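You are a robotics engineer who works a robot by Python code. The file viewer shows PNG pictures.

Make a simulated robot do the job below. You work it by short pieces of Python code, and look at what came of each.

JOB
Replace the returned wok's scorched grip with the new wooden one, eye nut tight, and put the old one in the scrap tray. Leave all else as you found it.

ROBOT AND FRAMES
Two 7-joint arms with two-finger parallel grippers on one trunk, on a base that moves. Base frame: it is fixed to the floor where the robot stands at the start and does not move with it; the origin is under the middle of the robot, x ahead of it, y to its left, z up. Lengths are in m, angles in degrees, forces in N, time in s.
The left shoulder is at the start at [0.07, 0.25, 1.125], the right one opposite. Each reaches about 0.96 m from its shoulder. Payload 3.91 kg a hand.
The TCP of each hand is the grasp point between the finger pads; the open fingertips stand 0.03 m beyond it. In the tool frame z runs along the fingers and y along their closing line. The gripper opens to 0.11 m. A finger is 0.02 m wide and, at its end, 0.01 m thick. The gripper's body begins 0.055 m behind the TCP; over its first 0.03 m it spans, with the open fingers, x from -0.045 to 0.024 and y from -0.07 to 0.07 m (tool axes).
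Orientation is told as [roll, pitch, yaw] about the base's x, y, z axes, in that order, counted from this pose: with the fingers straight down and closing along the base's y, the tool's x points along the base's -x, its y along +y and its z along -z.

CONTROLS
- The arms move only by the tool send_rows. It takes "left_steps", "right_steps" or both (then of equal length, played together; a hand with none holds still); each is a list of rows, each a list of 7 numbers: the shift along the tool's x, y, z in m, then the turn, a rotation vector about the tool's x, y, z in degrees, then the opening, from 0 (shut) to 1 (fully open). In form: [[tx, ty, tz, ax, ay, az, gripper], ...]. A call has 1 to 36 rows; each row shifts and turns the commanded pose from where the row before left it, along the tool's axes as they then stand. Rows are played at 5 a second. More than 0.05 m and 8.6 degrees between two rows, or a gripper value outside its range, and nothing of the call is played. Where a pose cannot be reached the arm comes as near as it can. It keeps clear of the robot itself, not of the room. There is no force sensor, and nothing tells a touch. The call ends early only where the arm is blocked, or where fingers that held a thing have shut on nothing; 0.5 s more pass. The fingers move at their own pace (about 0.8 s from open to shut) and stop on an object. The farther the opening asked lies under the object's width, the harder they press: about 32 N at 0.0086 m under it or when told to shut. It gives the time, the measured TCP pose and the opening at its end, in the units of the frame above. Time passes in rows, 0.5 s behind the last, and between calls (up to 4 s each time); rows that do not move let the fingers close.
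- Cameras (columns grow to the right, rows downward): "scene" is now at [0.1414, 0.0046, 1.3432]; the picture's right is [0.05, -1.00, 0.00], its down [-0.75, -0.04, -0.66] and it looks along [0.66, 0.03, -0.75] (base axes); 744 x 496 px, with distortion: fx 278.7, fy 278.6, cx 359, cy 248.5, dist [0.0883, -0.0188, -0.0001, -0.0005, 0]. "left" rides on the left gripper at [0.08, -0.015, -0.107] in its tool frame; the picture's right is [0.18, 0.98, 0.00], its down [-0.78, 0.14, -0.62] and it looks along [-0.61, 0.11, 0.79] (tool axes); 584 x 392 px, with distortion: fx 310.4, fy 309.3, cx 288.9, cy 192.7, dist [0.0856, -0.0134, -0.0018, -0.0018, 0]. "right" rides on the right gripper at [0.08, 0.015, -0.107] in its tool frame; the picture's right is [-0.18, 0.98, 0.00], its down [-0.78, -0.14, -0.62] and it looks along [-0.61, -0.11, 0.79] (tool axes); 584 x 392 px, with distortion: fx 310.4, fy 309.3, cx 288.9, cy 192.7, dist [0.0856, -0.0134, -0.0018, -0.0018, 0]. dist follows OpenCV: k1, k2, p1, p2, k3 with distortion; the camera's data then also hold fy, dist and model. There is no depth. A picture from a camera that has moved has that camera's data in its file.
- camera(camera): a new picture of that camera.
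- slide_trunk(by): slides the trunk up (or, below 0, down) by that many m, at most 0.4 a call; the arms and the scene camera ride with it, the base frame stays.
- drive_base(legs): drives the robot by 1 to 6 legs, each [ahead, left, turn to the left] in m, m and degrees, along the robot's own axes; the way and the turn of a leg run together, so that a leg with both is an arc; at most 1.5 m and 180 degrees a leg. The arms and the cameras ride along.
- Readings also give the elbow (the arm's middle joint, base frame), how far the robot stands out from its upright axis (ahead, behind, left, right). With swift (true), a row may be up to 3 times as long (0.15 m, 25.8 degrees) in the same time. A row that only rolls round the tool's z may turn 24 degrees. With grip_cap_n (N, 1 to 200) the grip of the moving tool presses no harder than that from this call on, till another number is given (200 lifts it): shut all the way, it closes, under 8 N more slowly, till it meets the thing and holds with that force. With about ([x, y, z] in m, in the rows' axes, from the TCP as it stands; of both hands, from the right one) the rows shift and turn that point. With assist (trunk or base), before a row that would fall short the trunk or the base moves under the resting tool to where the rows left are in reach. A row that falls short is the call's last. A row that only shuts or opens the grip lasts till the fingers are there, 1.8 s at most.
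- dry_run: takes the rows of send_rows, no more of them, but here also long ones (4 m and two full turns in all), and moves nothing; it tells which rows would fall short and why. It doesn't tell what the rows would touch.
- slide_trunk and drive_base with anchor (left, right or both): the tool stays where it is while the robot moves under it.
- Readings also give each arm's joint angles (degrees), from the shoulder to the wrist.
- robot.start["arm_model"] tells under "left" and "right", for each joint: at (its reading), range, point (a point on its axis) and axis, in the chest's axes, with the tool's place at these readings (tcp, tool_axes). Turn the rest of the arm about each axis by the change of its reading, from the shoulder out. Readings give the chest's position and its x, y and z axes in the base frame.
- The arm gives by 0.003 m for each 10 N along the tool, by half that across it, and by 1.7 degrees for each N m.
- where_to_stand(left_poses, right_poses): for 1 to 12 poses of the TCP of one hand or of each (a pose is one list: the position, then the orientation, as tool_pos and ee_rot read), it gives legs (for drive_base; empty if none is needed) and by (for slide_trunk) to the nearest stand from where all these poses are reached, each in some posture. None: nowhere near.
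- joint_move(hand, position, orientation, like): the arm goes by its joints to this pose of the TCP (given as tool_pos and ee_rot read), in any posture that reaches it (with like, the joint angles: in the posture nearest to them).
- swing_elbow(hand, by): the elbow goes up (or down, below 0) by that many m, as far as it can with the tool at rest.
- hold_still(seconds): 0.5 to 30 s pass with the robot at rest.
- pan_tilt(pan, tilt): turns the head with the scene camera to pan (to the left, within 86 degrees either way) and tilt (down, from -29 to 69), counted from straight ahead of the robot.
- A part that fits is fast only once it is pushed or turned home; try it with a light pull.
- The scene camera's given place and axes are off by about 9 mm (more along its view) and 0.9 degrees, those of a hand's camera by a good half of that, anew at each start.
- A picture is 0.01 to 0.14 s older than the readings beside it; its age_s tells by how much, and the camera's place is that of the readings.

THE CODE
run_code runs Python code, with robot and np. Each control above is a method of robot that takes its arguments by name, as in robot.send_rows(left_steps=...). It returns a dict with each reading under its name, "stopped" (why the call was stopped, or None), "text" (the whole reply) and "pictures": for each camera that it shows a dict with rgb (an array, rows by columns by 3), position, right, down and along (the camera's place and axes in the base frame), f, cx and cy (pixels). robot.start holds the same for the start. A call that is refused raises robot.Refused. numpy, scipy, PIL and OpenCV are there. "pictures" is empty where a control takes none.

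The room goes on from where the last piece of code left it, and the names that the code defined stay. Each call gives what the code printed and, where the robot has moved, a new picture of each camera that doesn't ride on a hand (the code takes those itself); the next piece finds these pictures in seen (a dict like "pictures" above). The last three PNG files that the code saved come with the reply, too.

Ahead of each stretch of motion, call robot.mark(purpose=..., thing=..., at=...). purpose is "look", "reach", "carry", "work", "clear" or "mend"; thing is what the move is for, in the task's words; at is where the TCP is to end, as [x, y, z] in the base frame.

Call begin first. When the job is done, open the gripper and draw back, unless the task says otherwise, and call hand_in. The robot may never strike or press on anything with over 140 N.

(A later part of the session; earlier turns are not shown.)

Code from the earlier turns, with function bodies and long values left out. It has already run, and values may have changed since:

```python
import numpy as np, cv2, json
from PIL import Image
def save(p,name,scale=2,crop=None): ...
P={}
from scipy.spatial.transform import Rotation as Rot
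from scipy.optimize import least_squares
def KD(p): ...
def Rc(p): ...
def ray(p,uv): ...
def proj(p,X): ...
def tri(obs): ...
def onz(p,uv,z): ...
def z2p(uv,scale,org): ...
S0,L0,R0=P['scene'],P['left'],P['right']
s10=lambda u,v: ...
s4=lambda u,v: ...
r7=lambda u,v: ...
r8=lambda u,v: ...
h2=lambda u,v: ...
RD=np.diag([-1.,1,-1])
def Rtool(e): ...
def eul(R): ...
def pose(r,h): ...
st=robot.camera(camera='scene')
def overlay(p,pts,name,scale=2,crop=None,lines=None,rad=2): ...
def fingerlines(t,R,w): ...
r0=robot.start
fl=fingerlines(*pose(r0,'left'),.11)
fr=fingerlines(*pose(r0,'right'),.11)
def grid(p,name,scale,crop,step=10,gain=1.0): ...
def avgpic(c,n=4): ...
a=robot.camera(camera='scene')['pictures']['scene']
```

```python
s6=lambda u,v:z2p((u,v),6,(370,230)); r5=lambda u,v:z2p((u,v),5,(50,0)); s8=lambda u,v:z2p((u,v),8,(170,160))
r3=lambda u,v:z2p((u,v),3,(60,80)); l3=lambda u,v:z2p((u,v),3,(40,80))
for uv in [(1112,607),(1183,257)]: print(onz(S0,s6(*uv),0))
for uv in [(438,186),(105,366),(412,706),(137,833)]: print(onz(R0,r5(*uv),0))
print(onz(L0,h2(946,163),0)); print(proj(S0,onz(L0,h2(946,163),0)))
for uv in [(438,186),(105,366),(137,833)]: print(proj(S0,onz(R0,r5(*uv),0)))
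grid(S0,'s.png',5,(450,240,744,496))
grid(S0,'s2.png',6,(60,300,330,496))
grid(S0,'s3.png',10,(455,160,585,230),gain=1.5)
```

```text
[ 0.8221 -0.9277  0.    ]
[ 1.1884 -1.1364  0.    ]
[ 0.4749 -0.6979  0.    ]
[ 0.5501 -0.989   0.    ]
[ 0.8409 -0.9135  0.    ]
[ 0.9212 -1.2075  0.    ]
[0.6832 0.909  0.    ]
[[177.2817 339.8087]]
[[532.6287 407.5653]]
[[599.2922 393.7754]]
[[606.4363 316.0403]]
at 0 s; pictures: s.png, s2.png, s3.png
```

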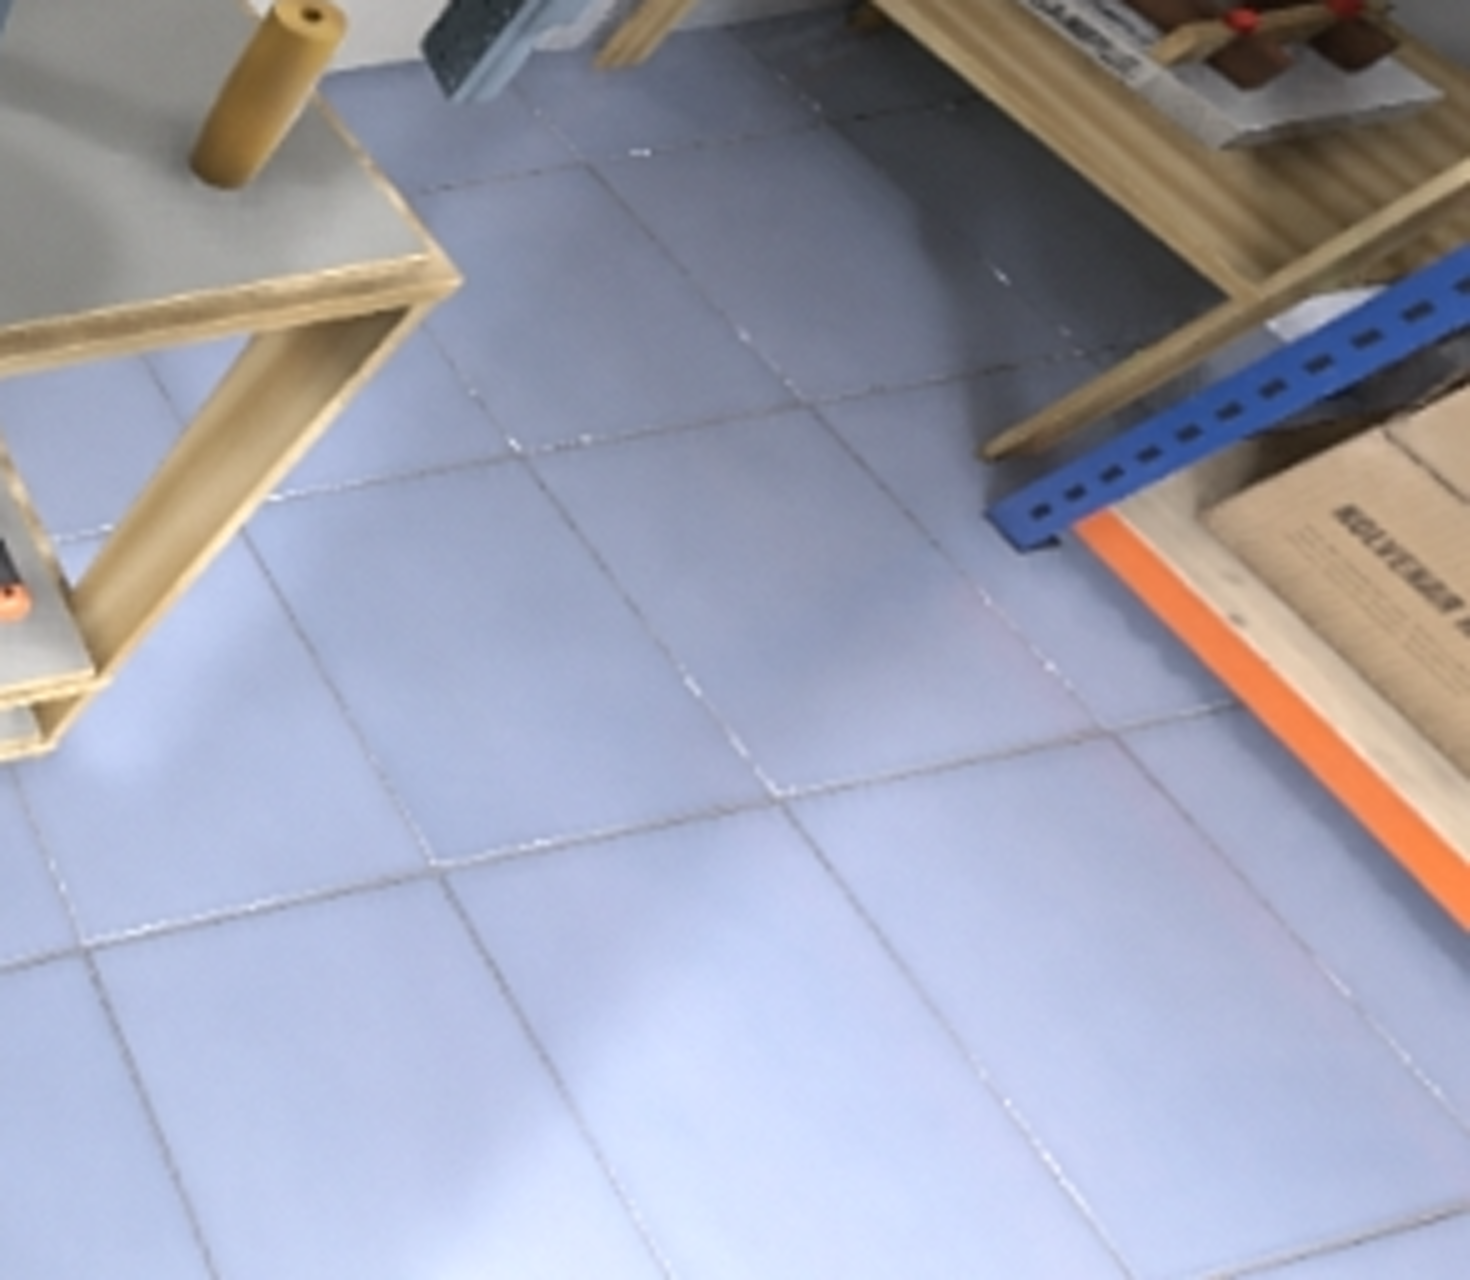

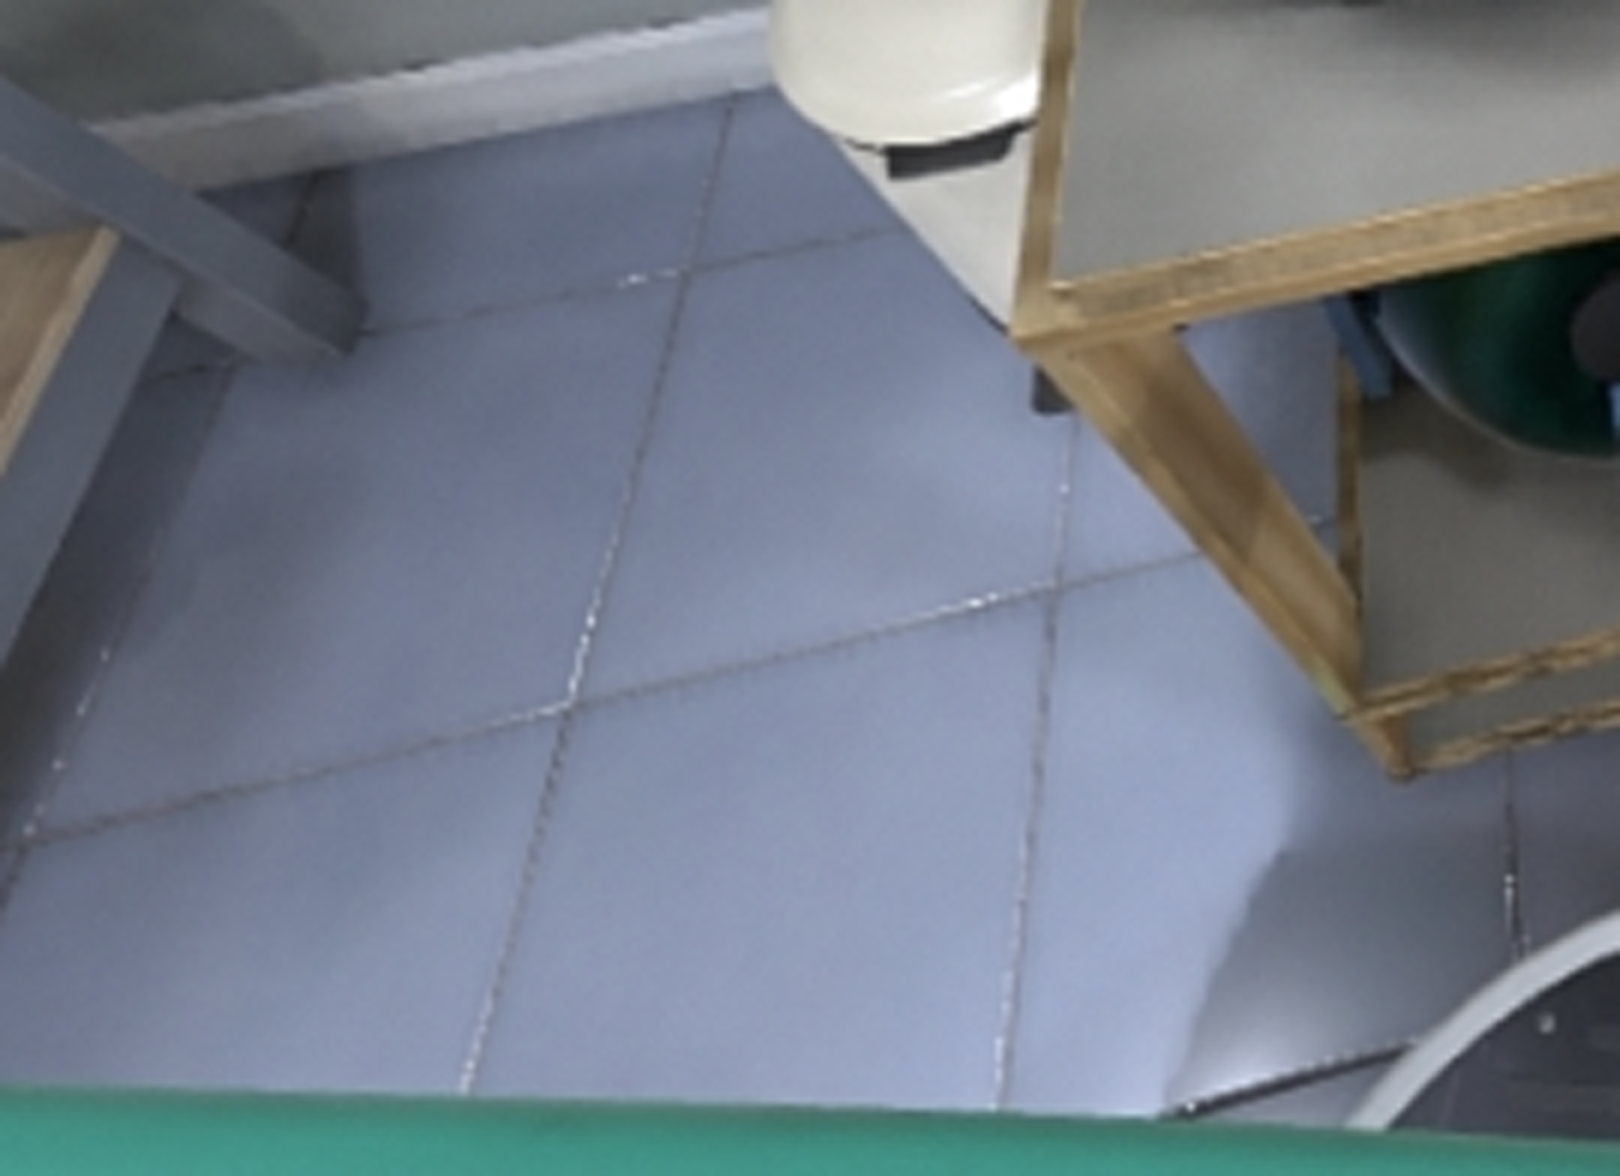

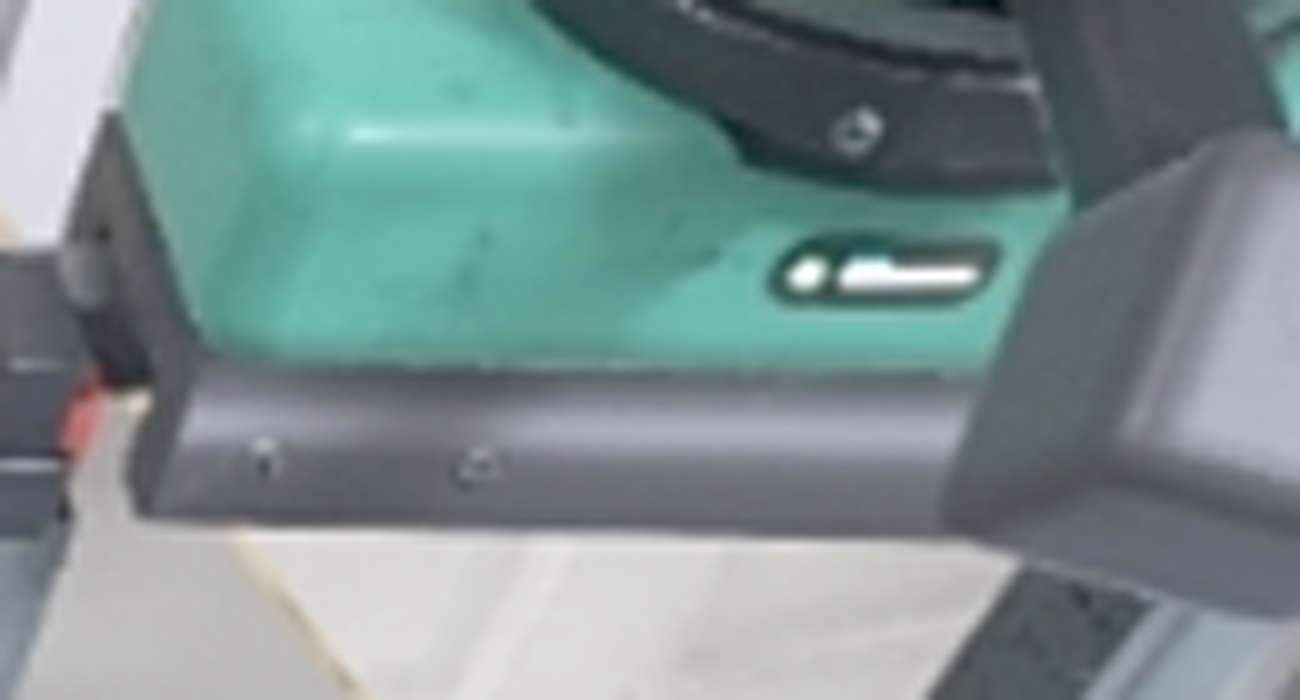

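```python
s5=lambda u,v:z2p((u,v),5,(450,240)); s6b=lambda u,v:z2p((u,v),6,(60,300)); s10b=lambda u,v:z2p((u,v),10,(455,160))
PICS={'S0':dict(S0,cam='scene',rd=r0),'L0':dict(L0,cam='left',rd=r0),'R0':dict(R0,cam='right',rd=r0)}
OFF={c:np.zeros(6) for c in ('scene','left','right')}
def corr(p,off=None):
    o=OFF[p['cam']] if off is None else off
    R=Rc(p); q=dict(p); q['position']=np.array(p['position'])+R@o[:3]
    R2=R@Rot.from_rotvec(o[3:]).as_matrix(); q['right'],q['down'],q['along']=R2.T
    return q
tiles=[('S0',s5(*uv)) for uv in [(88,947),(439,869),(778,798),(1108,732),(524,455),(809,402),(586,163),(826,123)]]+[('S0',s6b(*uv)) for uv in [(684,272),(1057,588),(571,708),(24,842)]]+[('R0',r5(*uv)) for uv in [(438,186),(105,366),(412,706),(137,833)]]+[('L0',h2(946,163))]
g0=np.array([0.47,-0.70,np.radians(14),0.3,0.3])
def gridpt(g,i,j): 
    c,s=np.cos(g[2]),np.sin(g[2]); return np.array([g[0]+c*i*g[3]-s*j*g[4],g[1]+s*i*g[3]+c*j*g[4],0])
TI=[]
for n,uv in tiles:
    X=onz(PICS[n],uv,0); c,s=np.cos(g0[2]),np.sin(g0[2]); d=X[:2]-g0[:2]
    ij=np.array([c*d[0]+s*d[1],-s*d[0]+c*d[1]])/0.3; print(n,ij); TI.append((n,uv,*np.round(ij)))
W={ 'newtop':[('S0',s6(853,78)),('R0',r8(268,574))],
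 'h1':[('S0',s6(177,866)),('R0',r5(1291,171))],'h2':[('S0',s6(223,856)),('R0',r5(1241,196))],'h3':[('S0',s6(270,846)),('R0',r5(1192,221))],
 'sd':[('S0',s6(490,771)),('R0',r5(973,362))],
 'ferrule':[('S0',s10(362,520)),('R0',r7(825,248))],
 'rv1':[('S0',s10(100,530)),('L0',l3(78,277))],'rv2':[('S0',s10(96,598)),('L0',l3(83,226))],'rv3':[('S0',s10(121,617)),('L0',l3(28,201))],
 'corner':[('S0',s6(1036,396)),('R0',r5(507,760))],
 'bin1':[('S0',s8(305,1357)),('L0',h2(860,146))],
}
W['rv1'].append(('R0',r7(1140,186)))
# tool-fixed observations: (pic, hand, name, uv)
TO=[('R0','right',('f',.01,-1),r3(330,212)),('R0','right',('f',-.01,-1),r3(374,307)),('R0','right',('f',.01,1),r3(1046,98)),('R0','right',('f',-.01,1),r3(1038,208)),
('L0','left',('f',.01,-1),l3(407,97)),('L0','left',('f',-.01,-1),l3(411,207)),('L0','left',('f',.01,1),l3(1069,214)),('L0','left',('f',-.01,1),l3(1029,307)),
('S0','right',('f',.01,-1),s6(1022,181)),('S0','right',('f',-.01,-1),s6(986,118)),('S0','left',('f',-.01,1),s8(385,495)),('S0','left',('f',.01,1),s8(345,556)),('S0','left',('f',.01,-1),s8(857,578)),('S0','right',('f',.01,1),s6(462,156)),
('R0','right',('s',0,1),r3(994,585)),('R0','right',('s',1,1),r3(1359,555)),('R0','right',('s',0,-1),h2(281,602)),('R0','right',('s',1,-1),h2(85,626)),
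('L0','left',('s',1,-1),l3(170,484)),('L0','left',('s',0,-1),l3(470,515)),('L0','left',('s',0,1),l3(1095,591)),('L0','left',('s',1,1),l3(1335,623)),
('S0','right',('s',1,1),s10b(262,459)),('S0','right',('s',0,1),s10b(479,465)),('S0','left',('s',0,-1),s8(555,257)),('S0','left',('s',1,-1),s8(672,263))]
def runBA(verbose=True):
    names=list(W); cams=['scene','left','right']
    x0=np.concatenate([np.concatenate([OFF[c] for c in cams]),g0,[0.022,0.027,0.05,-0.06,0.03,1.0]]+[tri([(corr(PICS[n]),uv) for n,uv in W[k]])[0] for k in names])
    def res(x,rep=False):
        off={c:x[6*i:6*i+6] for i,c in enumerate(cams)}; g=x[18:23]; s=x[23:29]; X=x[29:].reshape(-1,3)
        C={n:corr(p,off[p['cam']]) for n,p in PICS.items()}; out=[]
        for c,k in zip(cams,(1,.6,.6)): out+=list(off[c]/(k*np.array([.006,.006,.012,.01,.01,.01])))
        out+=[(s[4]-.03)/.0007,(s[5]-1)/.05,(g[3]-g[4])/.002]
        for n,uv,i,j in TI:
            e=proj(C[n],gridpt(g,i,j))[0]-uv; out+=list(e/.6)
            if rep: print('tile',n,e)
        for k,Xk in zip(names,X):
            for n,uv in W[k]:
                e=proj(C[n],Xk)[0]-uv; out+=list(e/.4)
                if rep: print(k,n,e)
        for n,h,d,uv in TO:
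            t,R=pose(PICS[n]['rd'],h); w=PICS[n]['rd'][h+'_width']
            v=np.array([d[1]*s[5],d[2]*w/2,s[4]]) if d[0]=='f' else np.array([s[0],d[2]*s[1+d[1]],s[3]])
            e=proj(C[n],t+R@v)[0]-uv; out+=list(e/(.8 if d[0]=='f' else .4))
            if rep: print(n,h,d,e)
        return np.array(out)
    sol=least_squares(res,x0,loss='soft_l1',x_scale=.01); x=sol.x
    if verbose: res(x,True)
    sd=np.sqrt(np.diag(np.linalg.inv(sol.jac.T@sol.jac)))
    for i,c in enumerate(cams): OFF[c]=x[6*i:6*i+6]; print(c,OFF[c],sd[6*i:6*i+6])
    print(x[18:29]); 
    PT={k:x[29+3*i:32+3*i] for i,k in enumerate(names)}
    for i,k in enumerate(names): print(k,PT[k],sd[29+3*i:32+3*i])
    return PT,x
PT,xb=runBA()
```

```text
S0 [-0.0627  0.9939]
S0 [-0.0545 -0.017 ]
S0 [-0.0458 -1.0252]
S0 [-0.0414 -2.0347]
S0 [ 0.959 -1.014]
S0 [ 0.9737 -2.0271]
S0 [ 1.976  -1.9951]
S0 [ 1.9856 -2.9777]
S0 [1.9109 5.0676]
S0 [0.9192 4.0459]
S0 [0.9103 5.0581]
S0 [0.9035 6.0743]
R0 [0.0176 0.0028]
R0 [ 0.0261 -0.9994]
R0 [ 1.0276 -0.9896]
R0 [ 1.05   -2.0052]
L0 [1.9872 5.0322]
tile S0 [-0.3289  0.1206]
tile S0 [-0.065  -0.0225]
tile S0 [ 0.3652 -0.1395]
tile S0 [ 0.3811 -0.5549]
tile S0 [-0.5005 -0.2042]
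tile S0 [-0.3682  0.1416]
tile S0 [-0.0055  0.1338]
tile S0 [ 1.2385 -0.03  ]
tile S0 [ 0.6469 -0.1185]
tile S0 [-0.1356  0.0857]
tile S0 [-0.1033  0.0911]
tile S0 [0.2248 0.1989]
tile R0 [ 0.1815 -0.2659]
tile R0 [-0.2179  0.0212]
tile R0 [0.2903 0.63  ]
tile R0 [ 0.0686 -0.4892]
tile L0 [0.1202 0.0436]
newtop S0 [0.0474 0.0675]
newtop R0 [0.0388 0.0369]
h1 S0 [-0.0078 -0.0072]
h1 R0 [-0.0071 -0.0045]
h2 S0 [0.0444 0.0393]
h2 R0 [0.0405 0.0243]
h3 S0 [0.0056 0.0048]
h3 R0 [0.0051 0.0029]
sd S0 [-0.0122 -0.0084]
sd R0 [-0.0113 -0.0051]
ferrule S0 [0.0061 0.069 ]
ferrule R0 [0.0091 0.0385]
rv1 S0 [0.0148 0.4348]
rv1 L0 [-0.0192  0.0817]
rv1 R0 [0.0308 0.0505]
rv2 S0 [-0.0939  0.5181]
rv2 L0 [-0.0486  0.1333]
rv3 S0 [ 0.0132 -0.0456]
rv3 L0 [ 0.0067 -0.0175]
corner S0 [-0.8335 -0.0599]
corner R0 [-0.3753 -0.0052]
bin1 S0 [-0.0299  0.0009]
bin1 L0 [-0.0205 -0.0009]
R0 right ('f', 0.01, -1) [-0.7729 -0.4998]
R0 right ('f', -0.01, -1) [0.3221 0.0795]
R0 right ('f', 0.01, 1) [-0.0438 -0.1078]
R0 right ('f', -0.01, 1) [-0.1081  1.3493]
L0 left ('f', 0.01, -1) [0.2998 0.6385]
L0 left ('f', -0.01, -1) [ 0.6196 -0.8714]
L0 left ('f', 0.01, 1) [ 0.013  -0.4519]
L0 left ('f', -0.01, 1) [-0.6946 -1.8197]
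S0 right ('f', 0.01, -1) [-0.2294 -0.635 ]
S0 right ('f', -0.01, -1) [-0.0252 -1.5953]
S0 left ('f', -0.01, 1) [-0.4905 -0.4115]
S0 left ('f', 0.01, 1) [ 0.1544 -0.6959]
S0 left ('f', 0.01, -1) [-0.8078 -0.9886]
S0 right ('f', 0.01, 1) [ 1.1341 -0.0445]
R0 right ('s', 0, 1) [-0.1835 -0.0968]
R0 right ('s', 1, 1) [ 0.1614 -0.0933]
R0 right ('s', 0, -1) [-0.1795  0.0943]
R0 right ('s', 1, -1) [0.2813 0.0757]
L0 left ('s', 1, -1) [ 0.0147 -0.1362]
L0 left ('s', 0, -1) [-0.0502  0.1276]
L0 left ('s', 0, 1) [-0.0105  0.0146]
L0 left ('s', 1, 1) [0.0118 0.0958]
S0 right ('s', 1, 1) [-0.08    0.3364]
S0 right ('s', 0, 1) [0.2652 0.1759]
S0 left ('s', 0, -1) [ 0.2714 -0.0816]
S0 left ('s', 1, -1) [-0.1945 -0.237 ]
scene [ 0.0054  0.0039  0.0102  0.0168 -0.0049 -0.0005] [0.0008 0.0012 0.001  0.0025 0.0016 0.0013]
left [-0.0013  0.0017 -0.0014 -0.003   0.0055 -0.0049] [0.0002 0.0006 0.0007 0.0031 0.0017 0.0014]
right [ 0.0005 -0.0026  0.0113 -0.003  -0.0035 -0.0072] [0.0002 0.0006 0.0007 0.0025 0.0017 0.0011]
[ 0.4823 -0.703   0.2569  0.3026  0.3028  0.0224  0.0254  0.0462 -0.0617  0.0299  0.9567]
newtop [ 0.5905 -0.3106  0.8764] [0.008  0.0053 0.0089]
h1 [ 0.5241 -0.1306  0.2027] [0.0038 0.0014 0.0121]
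h2 [ 0.5314 -0.1603  0.2037] [0.004  0.0016 0.0125]
h3 [ 0.5384 -0.1901  0.2068] [0.0041 0.0019 0.0128]
sd [ 0.5853 -0.3305  0.2317] [0.0053 0.0039 0.0149]
ferrule [ 0.6495 -0.0505  0.858 ] [0.0034 0.0009 0.0034]
rv1 [0.6523 0.0141 0.8477] [0.0011 0.0007 0.0013]
rv2 [0.6367 0.0146 0.8388] [0.0016 0.0011 0.002 ]
rv3 [0.6218 0.0078 0.8495] [0.0014 0.001  0.0018]
corner [ 0.5274 -0.3952  0.7717] [0.0044 0.005  0.0079]
bin1 [0.5968 0.5787 0.3614] [0.0036 0.0049 0.009 ]
at 0 s; pictures: none, as the robot has not moved
```

```python
from scipy.ndimage import map_coordinates
C={n:corr(p) for n,p in PICS.items()}
def samp(p,uv,ch=None):
    g=p['rgb'].astype(float); g=g.mean(2) if ch is None else g[...,ch]
    return map_coordinates(g,[uv[:,1],uv[:,0]],order=1,cval=np.nan)
pts=[('S0',s4(*uv)) for uv in [(56,440),(330,624),(608,390),(350,227),(150,585),(520,545),(540,275),(150,295)]]+[('L0',h2(*uv)) for uv in [(14,150),(726,270),(640,60),(670,430),(75,325),(45,15)]]+[('R0',h2(*uv)) for uv in [(1100,118),(960,210),(862,405)]]
def rimres(x,pts): return [np.linalg.norm(onz(C[n],uv,x[2])[:2]-x[:2])-x[3] for n,uv in pts]
sol=least_squares(rimres,[.6,.18,.86,.18],args=(pts,)); print(sol.x,np.array(sol.fun)); rim=sol.x
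print('matcorner',tri([(C['S0'],s8(624,455)),(C['L0'],l3(925,466))]))
print('newbot',tri([(C['S0'],s6(748,257)),(C['R0'],r8(392,205))]))
print('brass',tri([(C['S0'],s10(835,457)),(C['R0'],r7(268,402))]))
for z in (.76,.77):
    print(z,[onz(C['S0'],uv,z) for uv in [s6(1036,396),s6b(1013,340),s6(748,257),s10(565,408),s10(470,235),s4(875,75),s6(997,366),s6b(1052,287)]])
print('base',[onz(C['S0'],(355,447),z) for z in (0.15,.2,.3)])
d=PT['ferrule']-rim[:3]; print(d,np.degrees(np.arctan2(d[0],-d[1])))
d=PT['rv2']-rim[:3]; print(d,np.degrees(np.arctan2(d[0],-d[1])))
```

```text
[0.5989 0.153  0.8596 0.158 ] [ 0.0001  0.0021 -0.0003  0.0007 -0.0017 -0.0026  0.0003  0.     -0.0002 -0.0004 -0.0009  0.0007 -0.0007  0.0011  0.0001  0.0032 -0.0014]
matcorner (array([0.7719, 0.3728, 0.7629]), [0.0002, 0.0002])
newbot (array([ 0.579 , -0.3031,  0.7832]), [0.0, 0.0])
brass (array([ 0.6789, -0.1691,  0.8566]), [0.0004, 0.0004])
0.76 [array([ 0.5353, -0.4052,  0.76  ]), array([0.3563, 0.2756, 0.76  ]), array([ 0.5974, -0.3159,  0.76  ]), array([ 0.8069, -0.1241,  0.76  ]), array([ 0.8914, -0.0989,  0.76  ]), array([ 1.1396, -0.2493,  0.76  ]), array([ 0.5485, -0.3959,  0.76  ]), array([0.3743, 0.2693, 0.76  ])]
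0.77 [array([ 0.5285, -0.3981,  0.77  ]), array([0.3526, 0.2708, 0.77  ]), array([ 0.5895, -0.3104,  0.77  ]), array([ 0.7953, -0.122 ,  0.77  ]), array([ 0.8784, -0.0972,  0.77  ]), array([ 1.1223, -0.2449,  0.77  ]), array([ 0.5414, -0.389 ,  0.77  ]), array([0.3703, 0.2646, 0.77  ])]
base [array([0.3013, 0.025 , 0.15  ]), array([0.2947, 0.0239, 0.2   ]), array([0.2815, 0.0217, 0.3   ])]
[ 0.0506 -0.2035 -0.0017] 13.953718172008175
[ 0.0378 -0.1384 -0.0209] 15.273674103100399
at 0 s; pictures: none, as the robot has not moved
```

```python
ang=np.radians(14.2); A=np.array([np.sin(ang),-np.cos(ang),0]); N=np.array([np.cos(ang),np.sin(ang),0]); Z=np.array([0,0,1.])
O=np.array([rim[0],rim[1],0.])
def Wp(s,n,z): return O+s*A+n*N+z*Z
def snz(X): d=np.array(X)-O; return np.array([d@A,d@N,d[2]])
for z in (.15,.25):
    b=[onz(C['S0'],uv,z) for uv in [(287,487),(310,461),(355,447),(400,458),(435,492)]]
    print(z,[np.round(np.linalg.norm(v[:2]),3) for v in b])
print([snz(onz(C['S0'],uv,0)) for uv in [s6b(1402,778),s6(538,962)]])
print([snz(onz(C['S0'],uv,.761)) for uv in [s6(1036,396),s6b(1013,340)]])
def Rxz(x,z):
    z=np.array(z,float)/np.linalg.norm(z); x=np.array(x,float); x=x-z*(x@z); x/=np.linalg.norm(x); return np.stack([x,np.cross(z,x),z],1)
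def Rax(phi): 
    p=np.radians(phi); return Rxz(np.cos(p)*Z+np.sin(p)*N,-A)
pl=lambda t,R:[float(v) for v in list(t)+list(eul(R))]
th=np.radians(30)
RL=Rxz(A,-np.cos(th)*Z+np.sin(th)*A)
print(robot.where_to_stand(left_poses=[pl(Wp(.18,0,.86),RL)],right_poses=[pl(Wp(.37,0,.857),Rax(0)),pl(Wp(.48,0,.857),Rax(0)),pl(Wp(.42,.175,.8),Rxz(-A,-Z))])['text'])
print(robot.dry_run(right_steps=[[0,0,.04,0,0,0,1]]))
```

```text
0.15 [np.float64(0.302), np.float64(0.31), np.float64(0.302), np.float64(0.308), np.float64(0.309)]
0.25 [np.float64(0.285), np.float64(0.294), np.float64(0.289), np.float64(0.293), np.float64(0.292)]
[array([-0.1775, -0.1959,  0.    ]), array([ 0.5319, -0.1908,  0.    ])]
[array([ 0.5247, -0.1991,  0.761 ]), array([-0.178 , -0.2057,  0.761 ])]
code9:18: UserWarning: Gimbal lock detected. Setting third angle to zero since it is not possible to uniquely determine all angles.
  print(robot.where_to_stand(left_poses=[pl(Wp(.18,0,.86),RL)],right_poses=[pl(Wp(.37,0,.857),Rax(0)),pl(Wp(.48,0,.857),Rax(0)),pl(Wp(.42,.175,.8),Rxz(-A,-Z))])['text'])
legs: [[0.075, -0.075, 0.0], [0.0, 0.0, 30.0]]
by: -0.1
{'stopped': None, 'text': 'every row is in reach', 'every row is in reach': '', 'pictures': {}}
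at 0 s; pictures: scene
```

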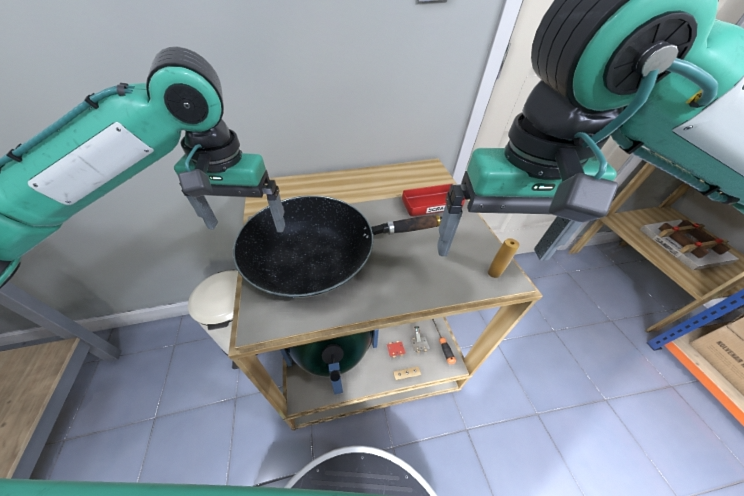

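```python
import warnings; warnings.filterwarnings('ignore')
AM=robot.start['arm_model']
def fk(h,q,cp,cR):
    m=AM[h]; R=np.eye(3); t=np.zeros(3); pts=[]
    for i in range(7):
        p=np.array(m['point'][i]); a=np.array(m['axis'][i]); a=a/np.linalg.norm(a)
        pts.append(cp+cR@(R@p+t))
        Ri=Rot.from_rotvec(a*np.radians(q[i]-m['at'][i])).as_matrix()
        t=R@(p-Ri@p)+t; R=R@Ri
    return cp+cR@(R@np.array(m['tcp'])+t), cR@R@np.array(m['tool_axes']).T, pts
def ik(h,t,R,q0,cp,cR,ez=None):
    rg=np.array(AM[h]['range']); q0=np.clip(q0,rg[:,0]+.01,rg[:,1]-.01)
    def f(q):
        a,b,p=fk(h,q,cp,cR)
        return np.concatenate([(a-t)*1000,Rot.from_matrix(R.T@b).as_rotvec()*300,(q-q0)*.01,[0 if ez is None else (p[3][2]-ez)*30]])
    s=least_squares(f,q0,bounds=(rg[:,0],rg[:,1])); return s.x,np.linalg.norm(s.fun[:6])
def chest(r): return np.array(r['chest position']),np.array(r['chest axes']).T
print(fk('right',r0['right_joint angles'],*chest(r0))[0])
def interp(t0,R0_,t1,R1,n):
    rv=Rot.from_matrix(R0_.T@R1).as_rotvec()
    return [(t0+(t1-t0)*k/n,R0_@Rot.from_rotvec(rv*k/n).as_matrix()) for k in range(1,n+1)]
cR=Rot.from_euler('z',14.2,degrees=True).as_matrix()
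for sb,nb,zc in [(.22,-.54,1.125),(.22,-.54,1.05)]:
    cp=Wp(sb,nb,zc); print('stand',sb,nb,zc)
    for h,seq in [('left',[(Wp(.19,0,.86),RL)]),('right',[(Wp(.37,0,.857),Rax(0)),(Wp(.37,0,.857),Rax(110)),(Wp(.37,0,.857),Rax(0)),(Wp(.37,0,.857),Rax(-70)),(Wp(.33,-.11,.8),Rxz(-N,-Z)),(Wp(.30,0,.87),Rxz(A,-Z)),(Wp(.42,.175,.8),Rxz(A,-Z)),(Wp(.452,-.117,.86),Rxz(-N,-Z)),(Wp(.452,-.117,.86),Rxz(-A,-Z)),(Wp(.47,0,.857),Rax(0))])]:
        q=np.array(r0[h+'_joint angles']); t,R,_=fk(h,q,cp,cR)
        for t1,R1 in seq:
            for tt,RR in interp(t,R,t1,R1,5): q,e=ik(h,tt,RR,q,cp,cR)
            t,R=t1,R1; p=fk(h,q,cp,cR)[2]; print(h,q.round(0),round(e,1),'elbow',snz(p[3]).round(2),'wrist',snz(p[5]).round(2))
```

```text
[ 0.39   -0.1551  1.0926]
stand 0.22 -0.54 1.125
left [ 51.  28. -55. 105.  73. -84. 152.] 0.0 elbow [-0.2  -0.19  0.91] wrist [ 0.1  -0.    1.02]
right [ 28.  45. -42.  95. -38.  58. -91.] 0.0 elbow [ 0.74 -0.32  0.88] wrist [0.56 0.   0.86]
right [ 45.  53. -68.  95. -17.  51.   4.] 0.0 elbow [ 0.78 -0.29  0.95] wrist [0.56 0.   0.86]
right [ 28.  45. -43.  95. -38.  58. -91.] 0.0 elbow [ 0.74 -0.32  0.88] wrist [0.56 0.   0.86]
right [  21.   38.  -29.   95.  -50.   65. -153.] 0.0 elbow [ 0.71 -0.34  0.83] wrist [0.56 0.   0.86]
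right [  50.   34.  -68.  121. -119.  103. -103.] 0.0 elbow [ 0.68 -0.21  0.91] wrist [ 0.33 -0.11  0.99]
right [ 116.   16. -134.  114.  -90.   48. -172.] 71.5 elbow [ 0.57 -0.12  1.28] wrist [ 0.29 -0.07  1.04]
right [ 108.   19. -147.   96. -107.   34. -172.] 148.5 elbow [ 0.59 -0.11  1.23] wrist [0.39 0.04 0.95]
right [ 103.   54. -119.  130.  -96.   71. -105.] 0.0 elbow [ 0.78 -0.23  1.17] wrist [ 0.45 -0.12  1.05]
right [ 100.   55. -116.  130.  -96.   73.  -16.] 0.0 elbow [ 0.79 -0.23  1.16] wrist [ 0.45 -0.12  1.05]
right [  54.   61.  -81.   89.   -5.   63. -116.] 0.0 elbow [ 0.81 -0.3   1.01] wrist [0.66 0.   0.86]
stand 0.22 -0.54 1.05
left [ 58.  28. -54. 107.  79. -88. 157.] 0.0 elbow [-0.2  -0.16  0.87] wrist [ 0.1  -0.    1.02]
right [ 33.  48. -42. 101. -37.  55. -83.] 0.0 elbow [ 0.76 -0.31  0.83] wrist [0.56 0.   0.86]
right [ 51.  56. -67. 101. -17.  48.  11.] 0.0 elbow [ 0.79 -0.28  0.91] wrist [0.56 0.   0.86]
right [ 33.  48. -42. 101. -37.  55. -83.] 0.0 elbow [ 0.76 -0.31  0.83] wrist [0.56 0.   0.86]
right [  26.   40.  -27.  101.  -50.   62. -144.] 0.0 elbow [ 0.72 -0.32  0.78] wrist [0.56 0.   0.86]
right [  60.   34.  -67.  124. -108.  107.  -97.] 0.0 elbow [ 0.68 -0.17  0.89] wrist [ 0.33 -0.11  0.99]
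right [ 106.   26. -108.  115.  -90.   75. -172.] 85.0 elbow [ 0.63 -0.12  1.15] wrist [ 0.28 -0.07  1.05]
right [ 116.   19. -147.  101. -103.   36. -172.] 162.2 elbow [ 0.59 -0.13  1.21] wrist [0.39 0.03 0.94]
right [ 100.   58. -102.  131.  -88.   84. -107.] 0.0 elbow [ 0.8  -0.25  1.09] wrist [ 0.45 -0.12  1.05]
right [ 101.   57. -103.  131.  -88.   83.  -17.] 0.0 elbow [ 0.8  -0.25  1.09] wrist [ 0.45 -0.12  1.05]
right [  58.   66.  -78.   96.   -6.   60. -108.] 0.0 elbow [ 0.83 -0.32  0.96] wrist [0.66 0.   0.86]
at 0 s; pictures: none, as the robot has not moved
```

```python
tb=Wp(.22,-.54,0); h=np.radians(14.2)/2
leg=Rot.from_euler('z',-h).apply(tb)*h/np.sin(h); print(tb,leg)
robot.mark(purpose='reach',thing='wok',at=[float(v) for v in Wp(.185,0,.86)])
r1=robot.drive_base(legs=[[float(leg[0]),float(leg[1]),14.2]]); print(r1['text'])
cur=r1
def snap(tag,cams=('scene','left','right')):
    for c in cams:
        n=c[0].upper()+str(tag); PICS[n]=dict(avgpic(c,3),cam=c,rd=cur); C[n]=corr(PICS[n])
snap(1)
save(C['S1'],'s.png',5,(190,160,490,370)); save(C['L1'],'l.png',2); save(C['R1'],'r.png',2)
```

```text
[ 0.1294 -0.1927  0.    ] [ 0.1049 -0.2077  0.    ]
time_s: 2.1
left_tool_pos: [0.5608, 0.1577, 1.0155]
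left_ee_rot: [0.0, 0.2, 14.8]
left_width: 0.11
left_joint angles: [73.0, 45.5, -55.2, 117.1, 89.2, -115.2, 67.8]
left_elbow: [0.3428, 0.4131, 1.0475]
right_tool_pos: [0.5554, -0.2317, 1.0902]
right_ee_rot: [-0.1, 0.2, 14.9]
right_width: 0.1099
right_joint angles: [87.1, 38.8, -57.3, 128.8, -71.3, 115.2, -86.5]
right_elbow: [0.6382, -0.5547, 1.1189]
trunk travel left (down, up): [-0.56, 0.38]
robot x, y, heading: [0.1317, -0.1837, 14.7]
stands out: [0.555, 0.29, 0.606, 0.57]
chest position: [0.1381, -0.1829, 1.124]
chest axes: [[0.9666, 0.2562, -0.0041], [-0.2562, 0.9666, 0.0002], [0.004, 0.0008, 1.0]]
head pan, tilt: [2.9, 48.7]
at 2 s; pictures: scene, s.png, l.png, r.png
```

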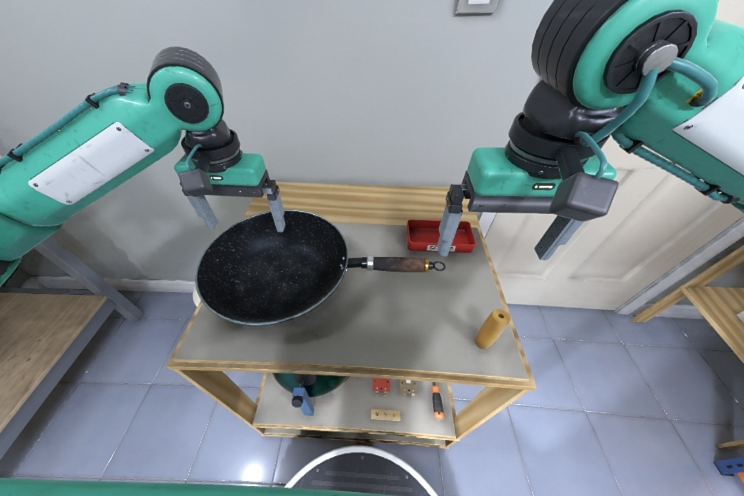

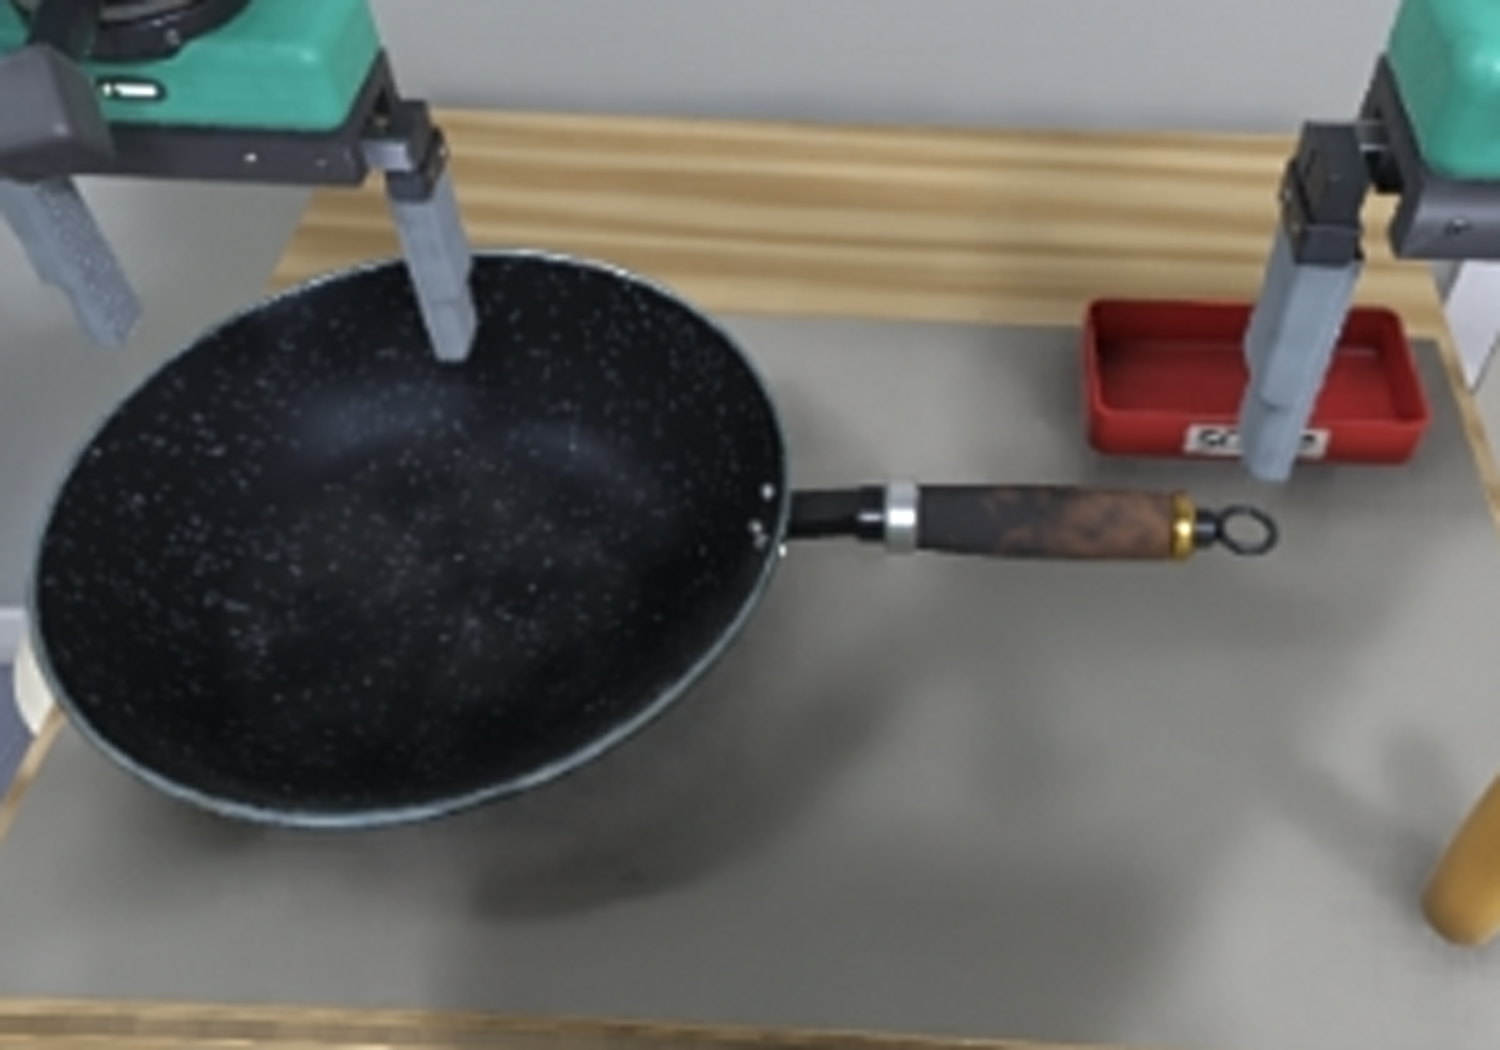

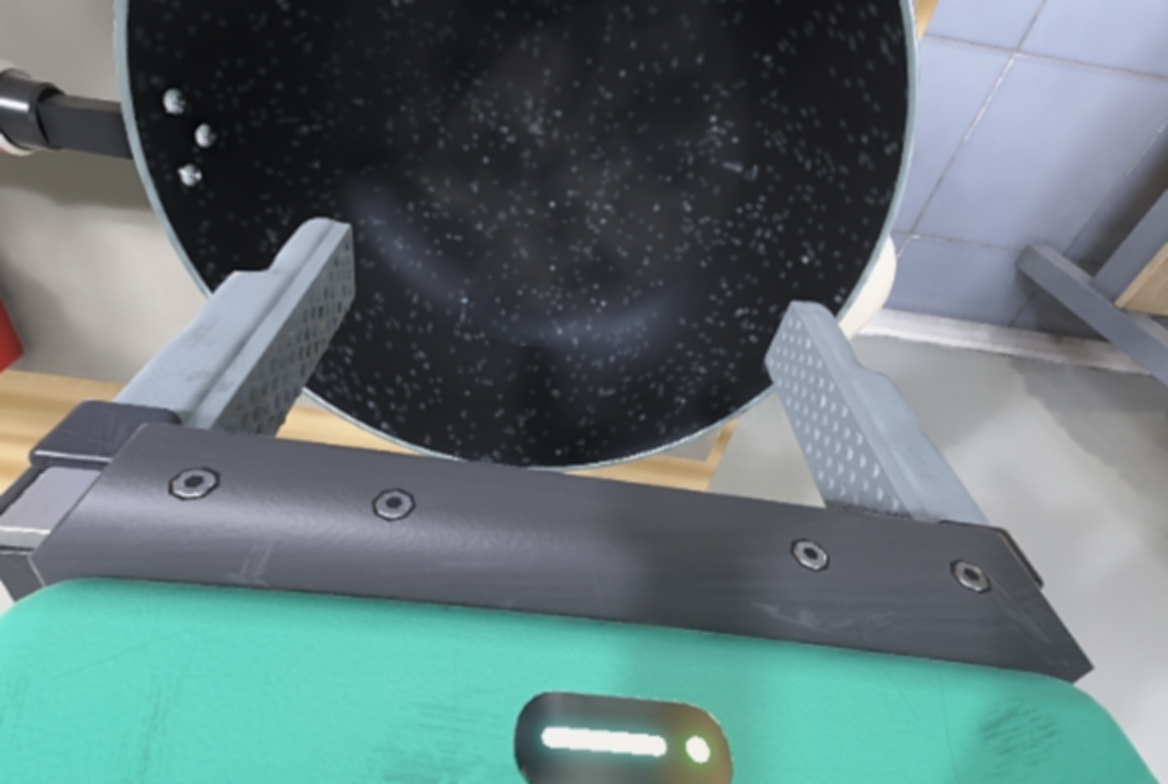

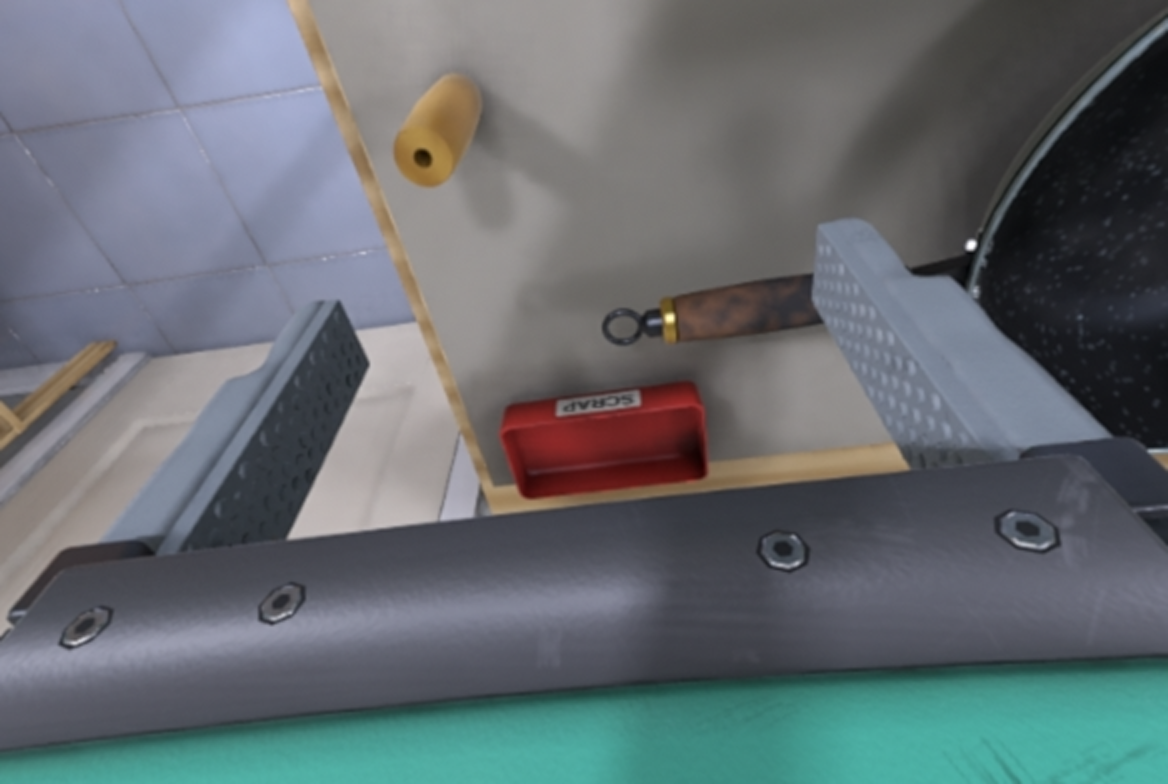

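```python
grid(C['S1'],'s.png',12,(332,240,452,290),gain=1.3)
grid(C['R1'],'r.png',12,(292,125,412,185),gain=1.3)
grid(C['L1'],'l.png',10,(0,20,120,105),gain=1.5)
for k in ['newtop','ferrule','rv1','rv2','rv3']: print(k,[proj(C[n],PT[k])[0] for n in ('S1','L1','R1')])
```

```text
newtop [array([502.1227, 315.5226]), array([381.5309, 238.0826]), array([207.6889,  80.8102])]
ferrule [array([370.1153, 262.4755]), array([-10.008 ,  46.0685]), array([436.8584, 144.2528])]
rv1 [array([343.1058, 257.7358]), array([93.2108, 84.732 ]), array([486.78  , 145.4754])]
rv2 [array([340.6992, 265.2136]), array([100.2355,  65.1801]), array([490.0585, 130.3677])]
rv3 [array([340.9977, 267.9729]), array([85.8106, 47.3158]), array([495.3735, 122.2872])]
at 2 s; pictures: s.png, r.png, l.png
```

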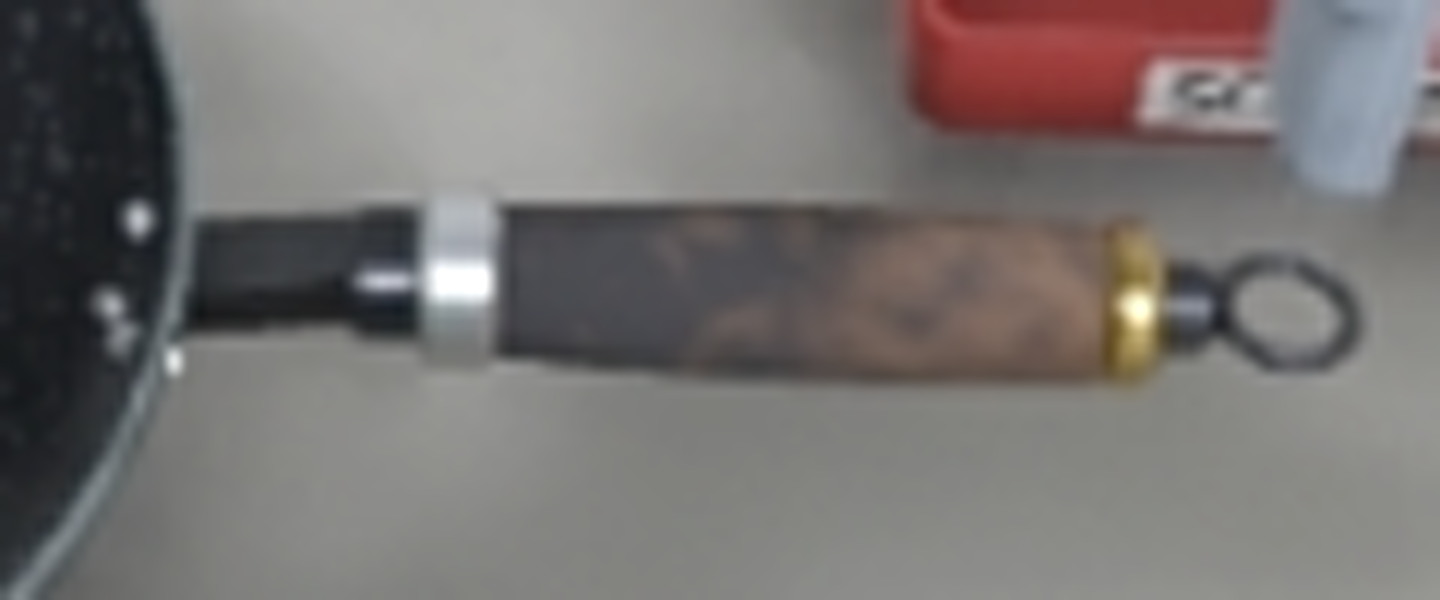

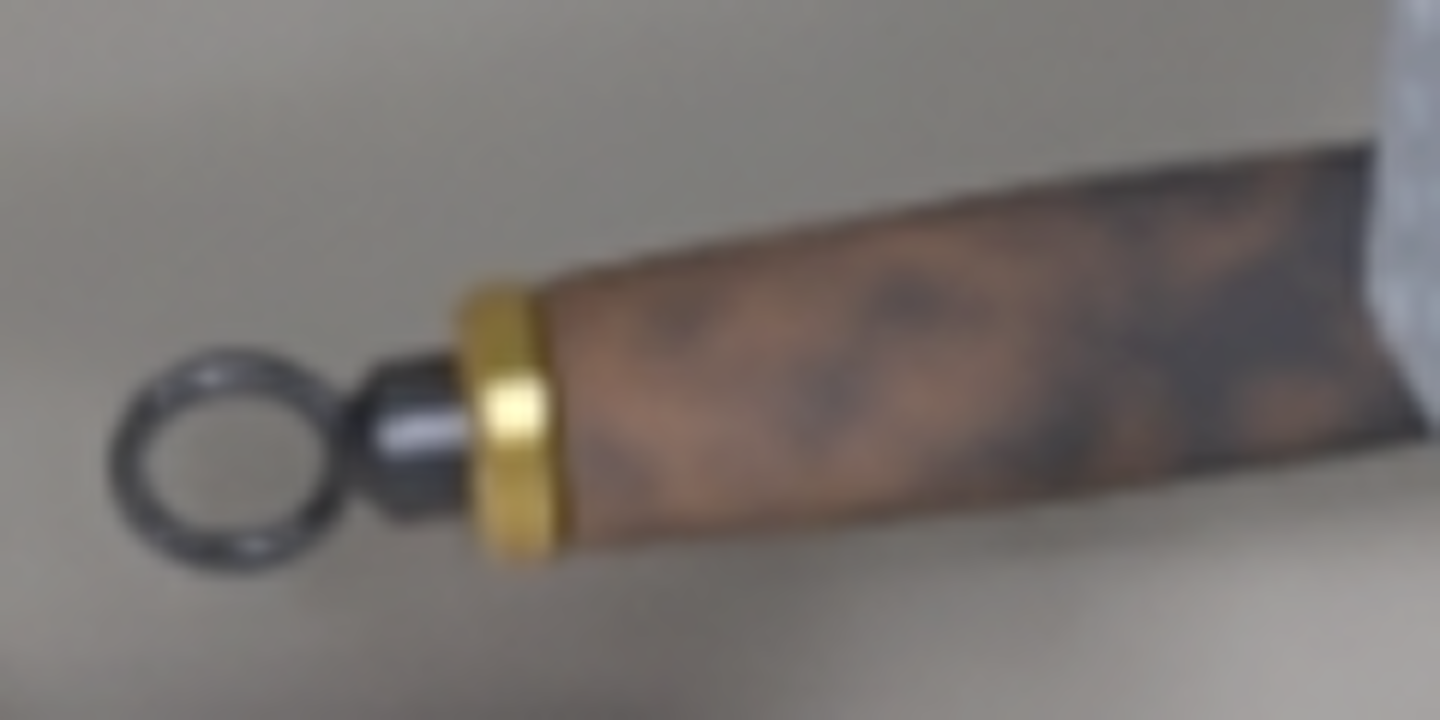

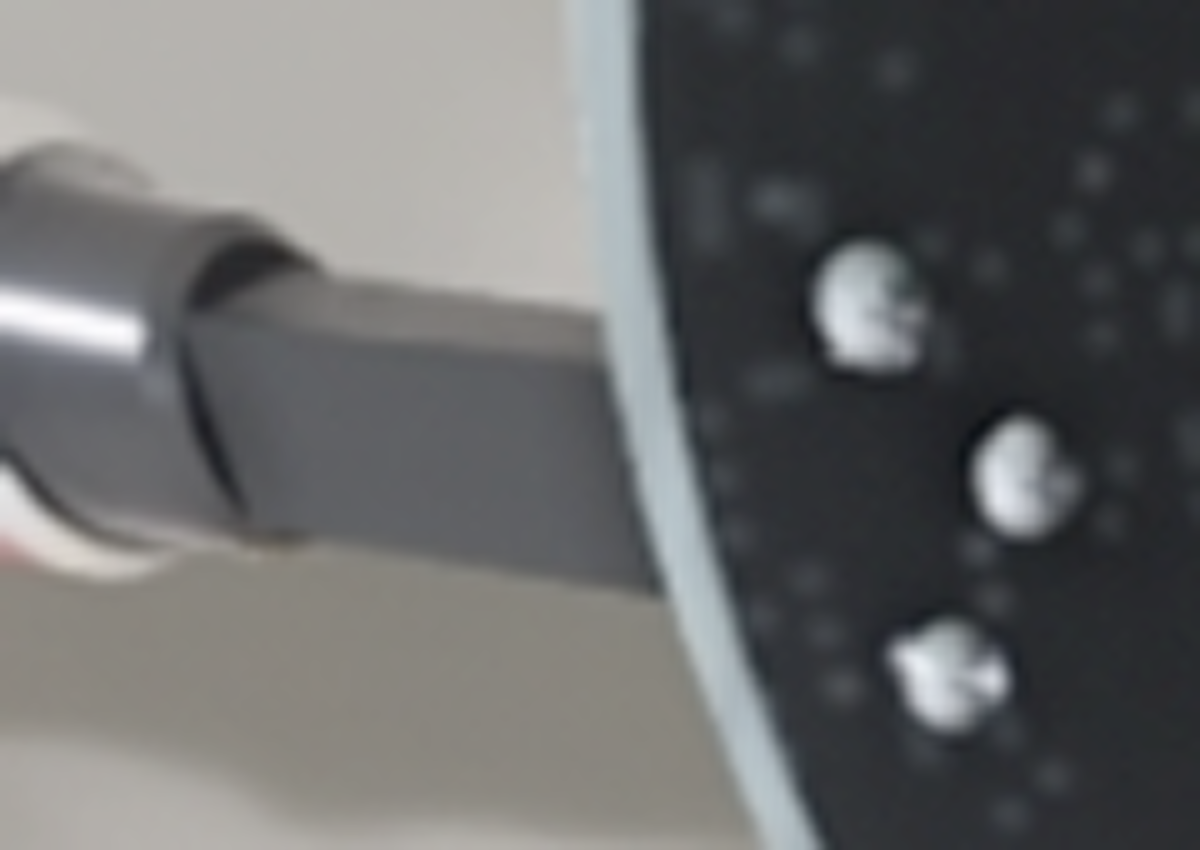

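```python
grid(C['S1'],'s.png',7,(360,295,560,455),gain=1.1)
grid(C['R1'],'r.png',6,(0,0,260,170),gain=1.1)
```

```text
at 2 s; pictures: s.png, r.png
```

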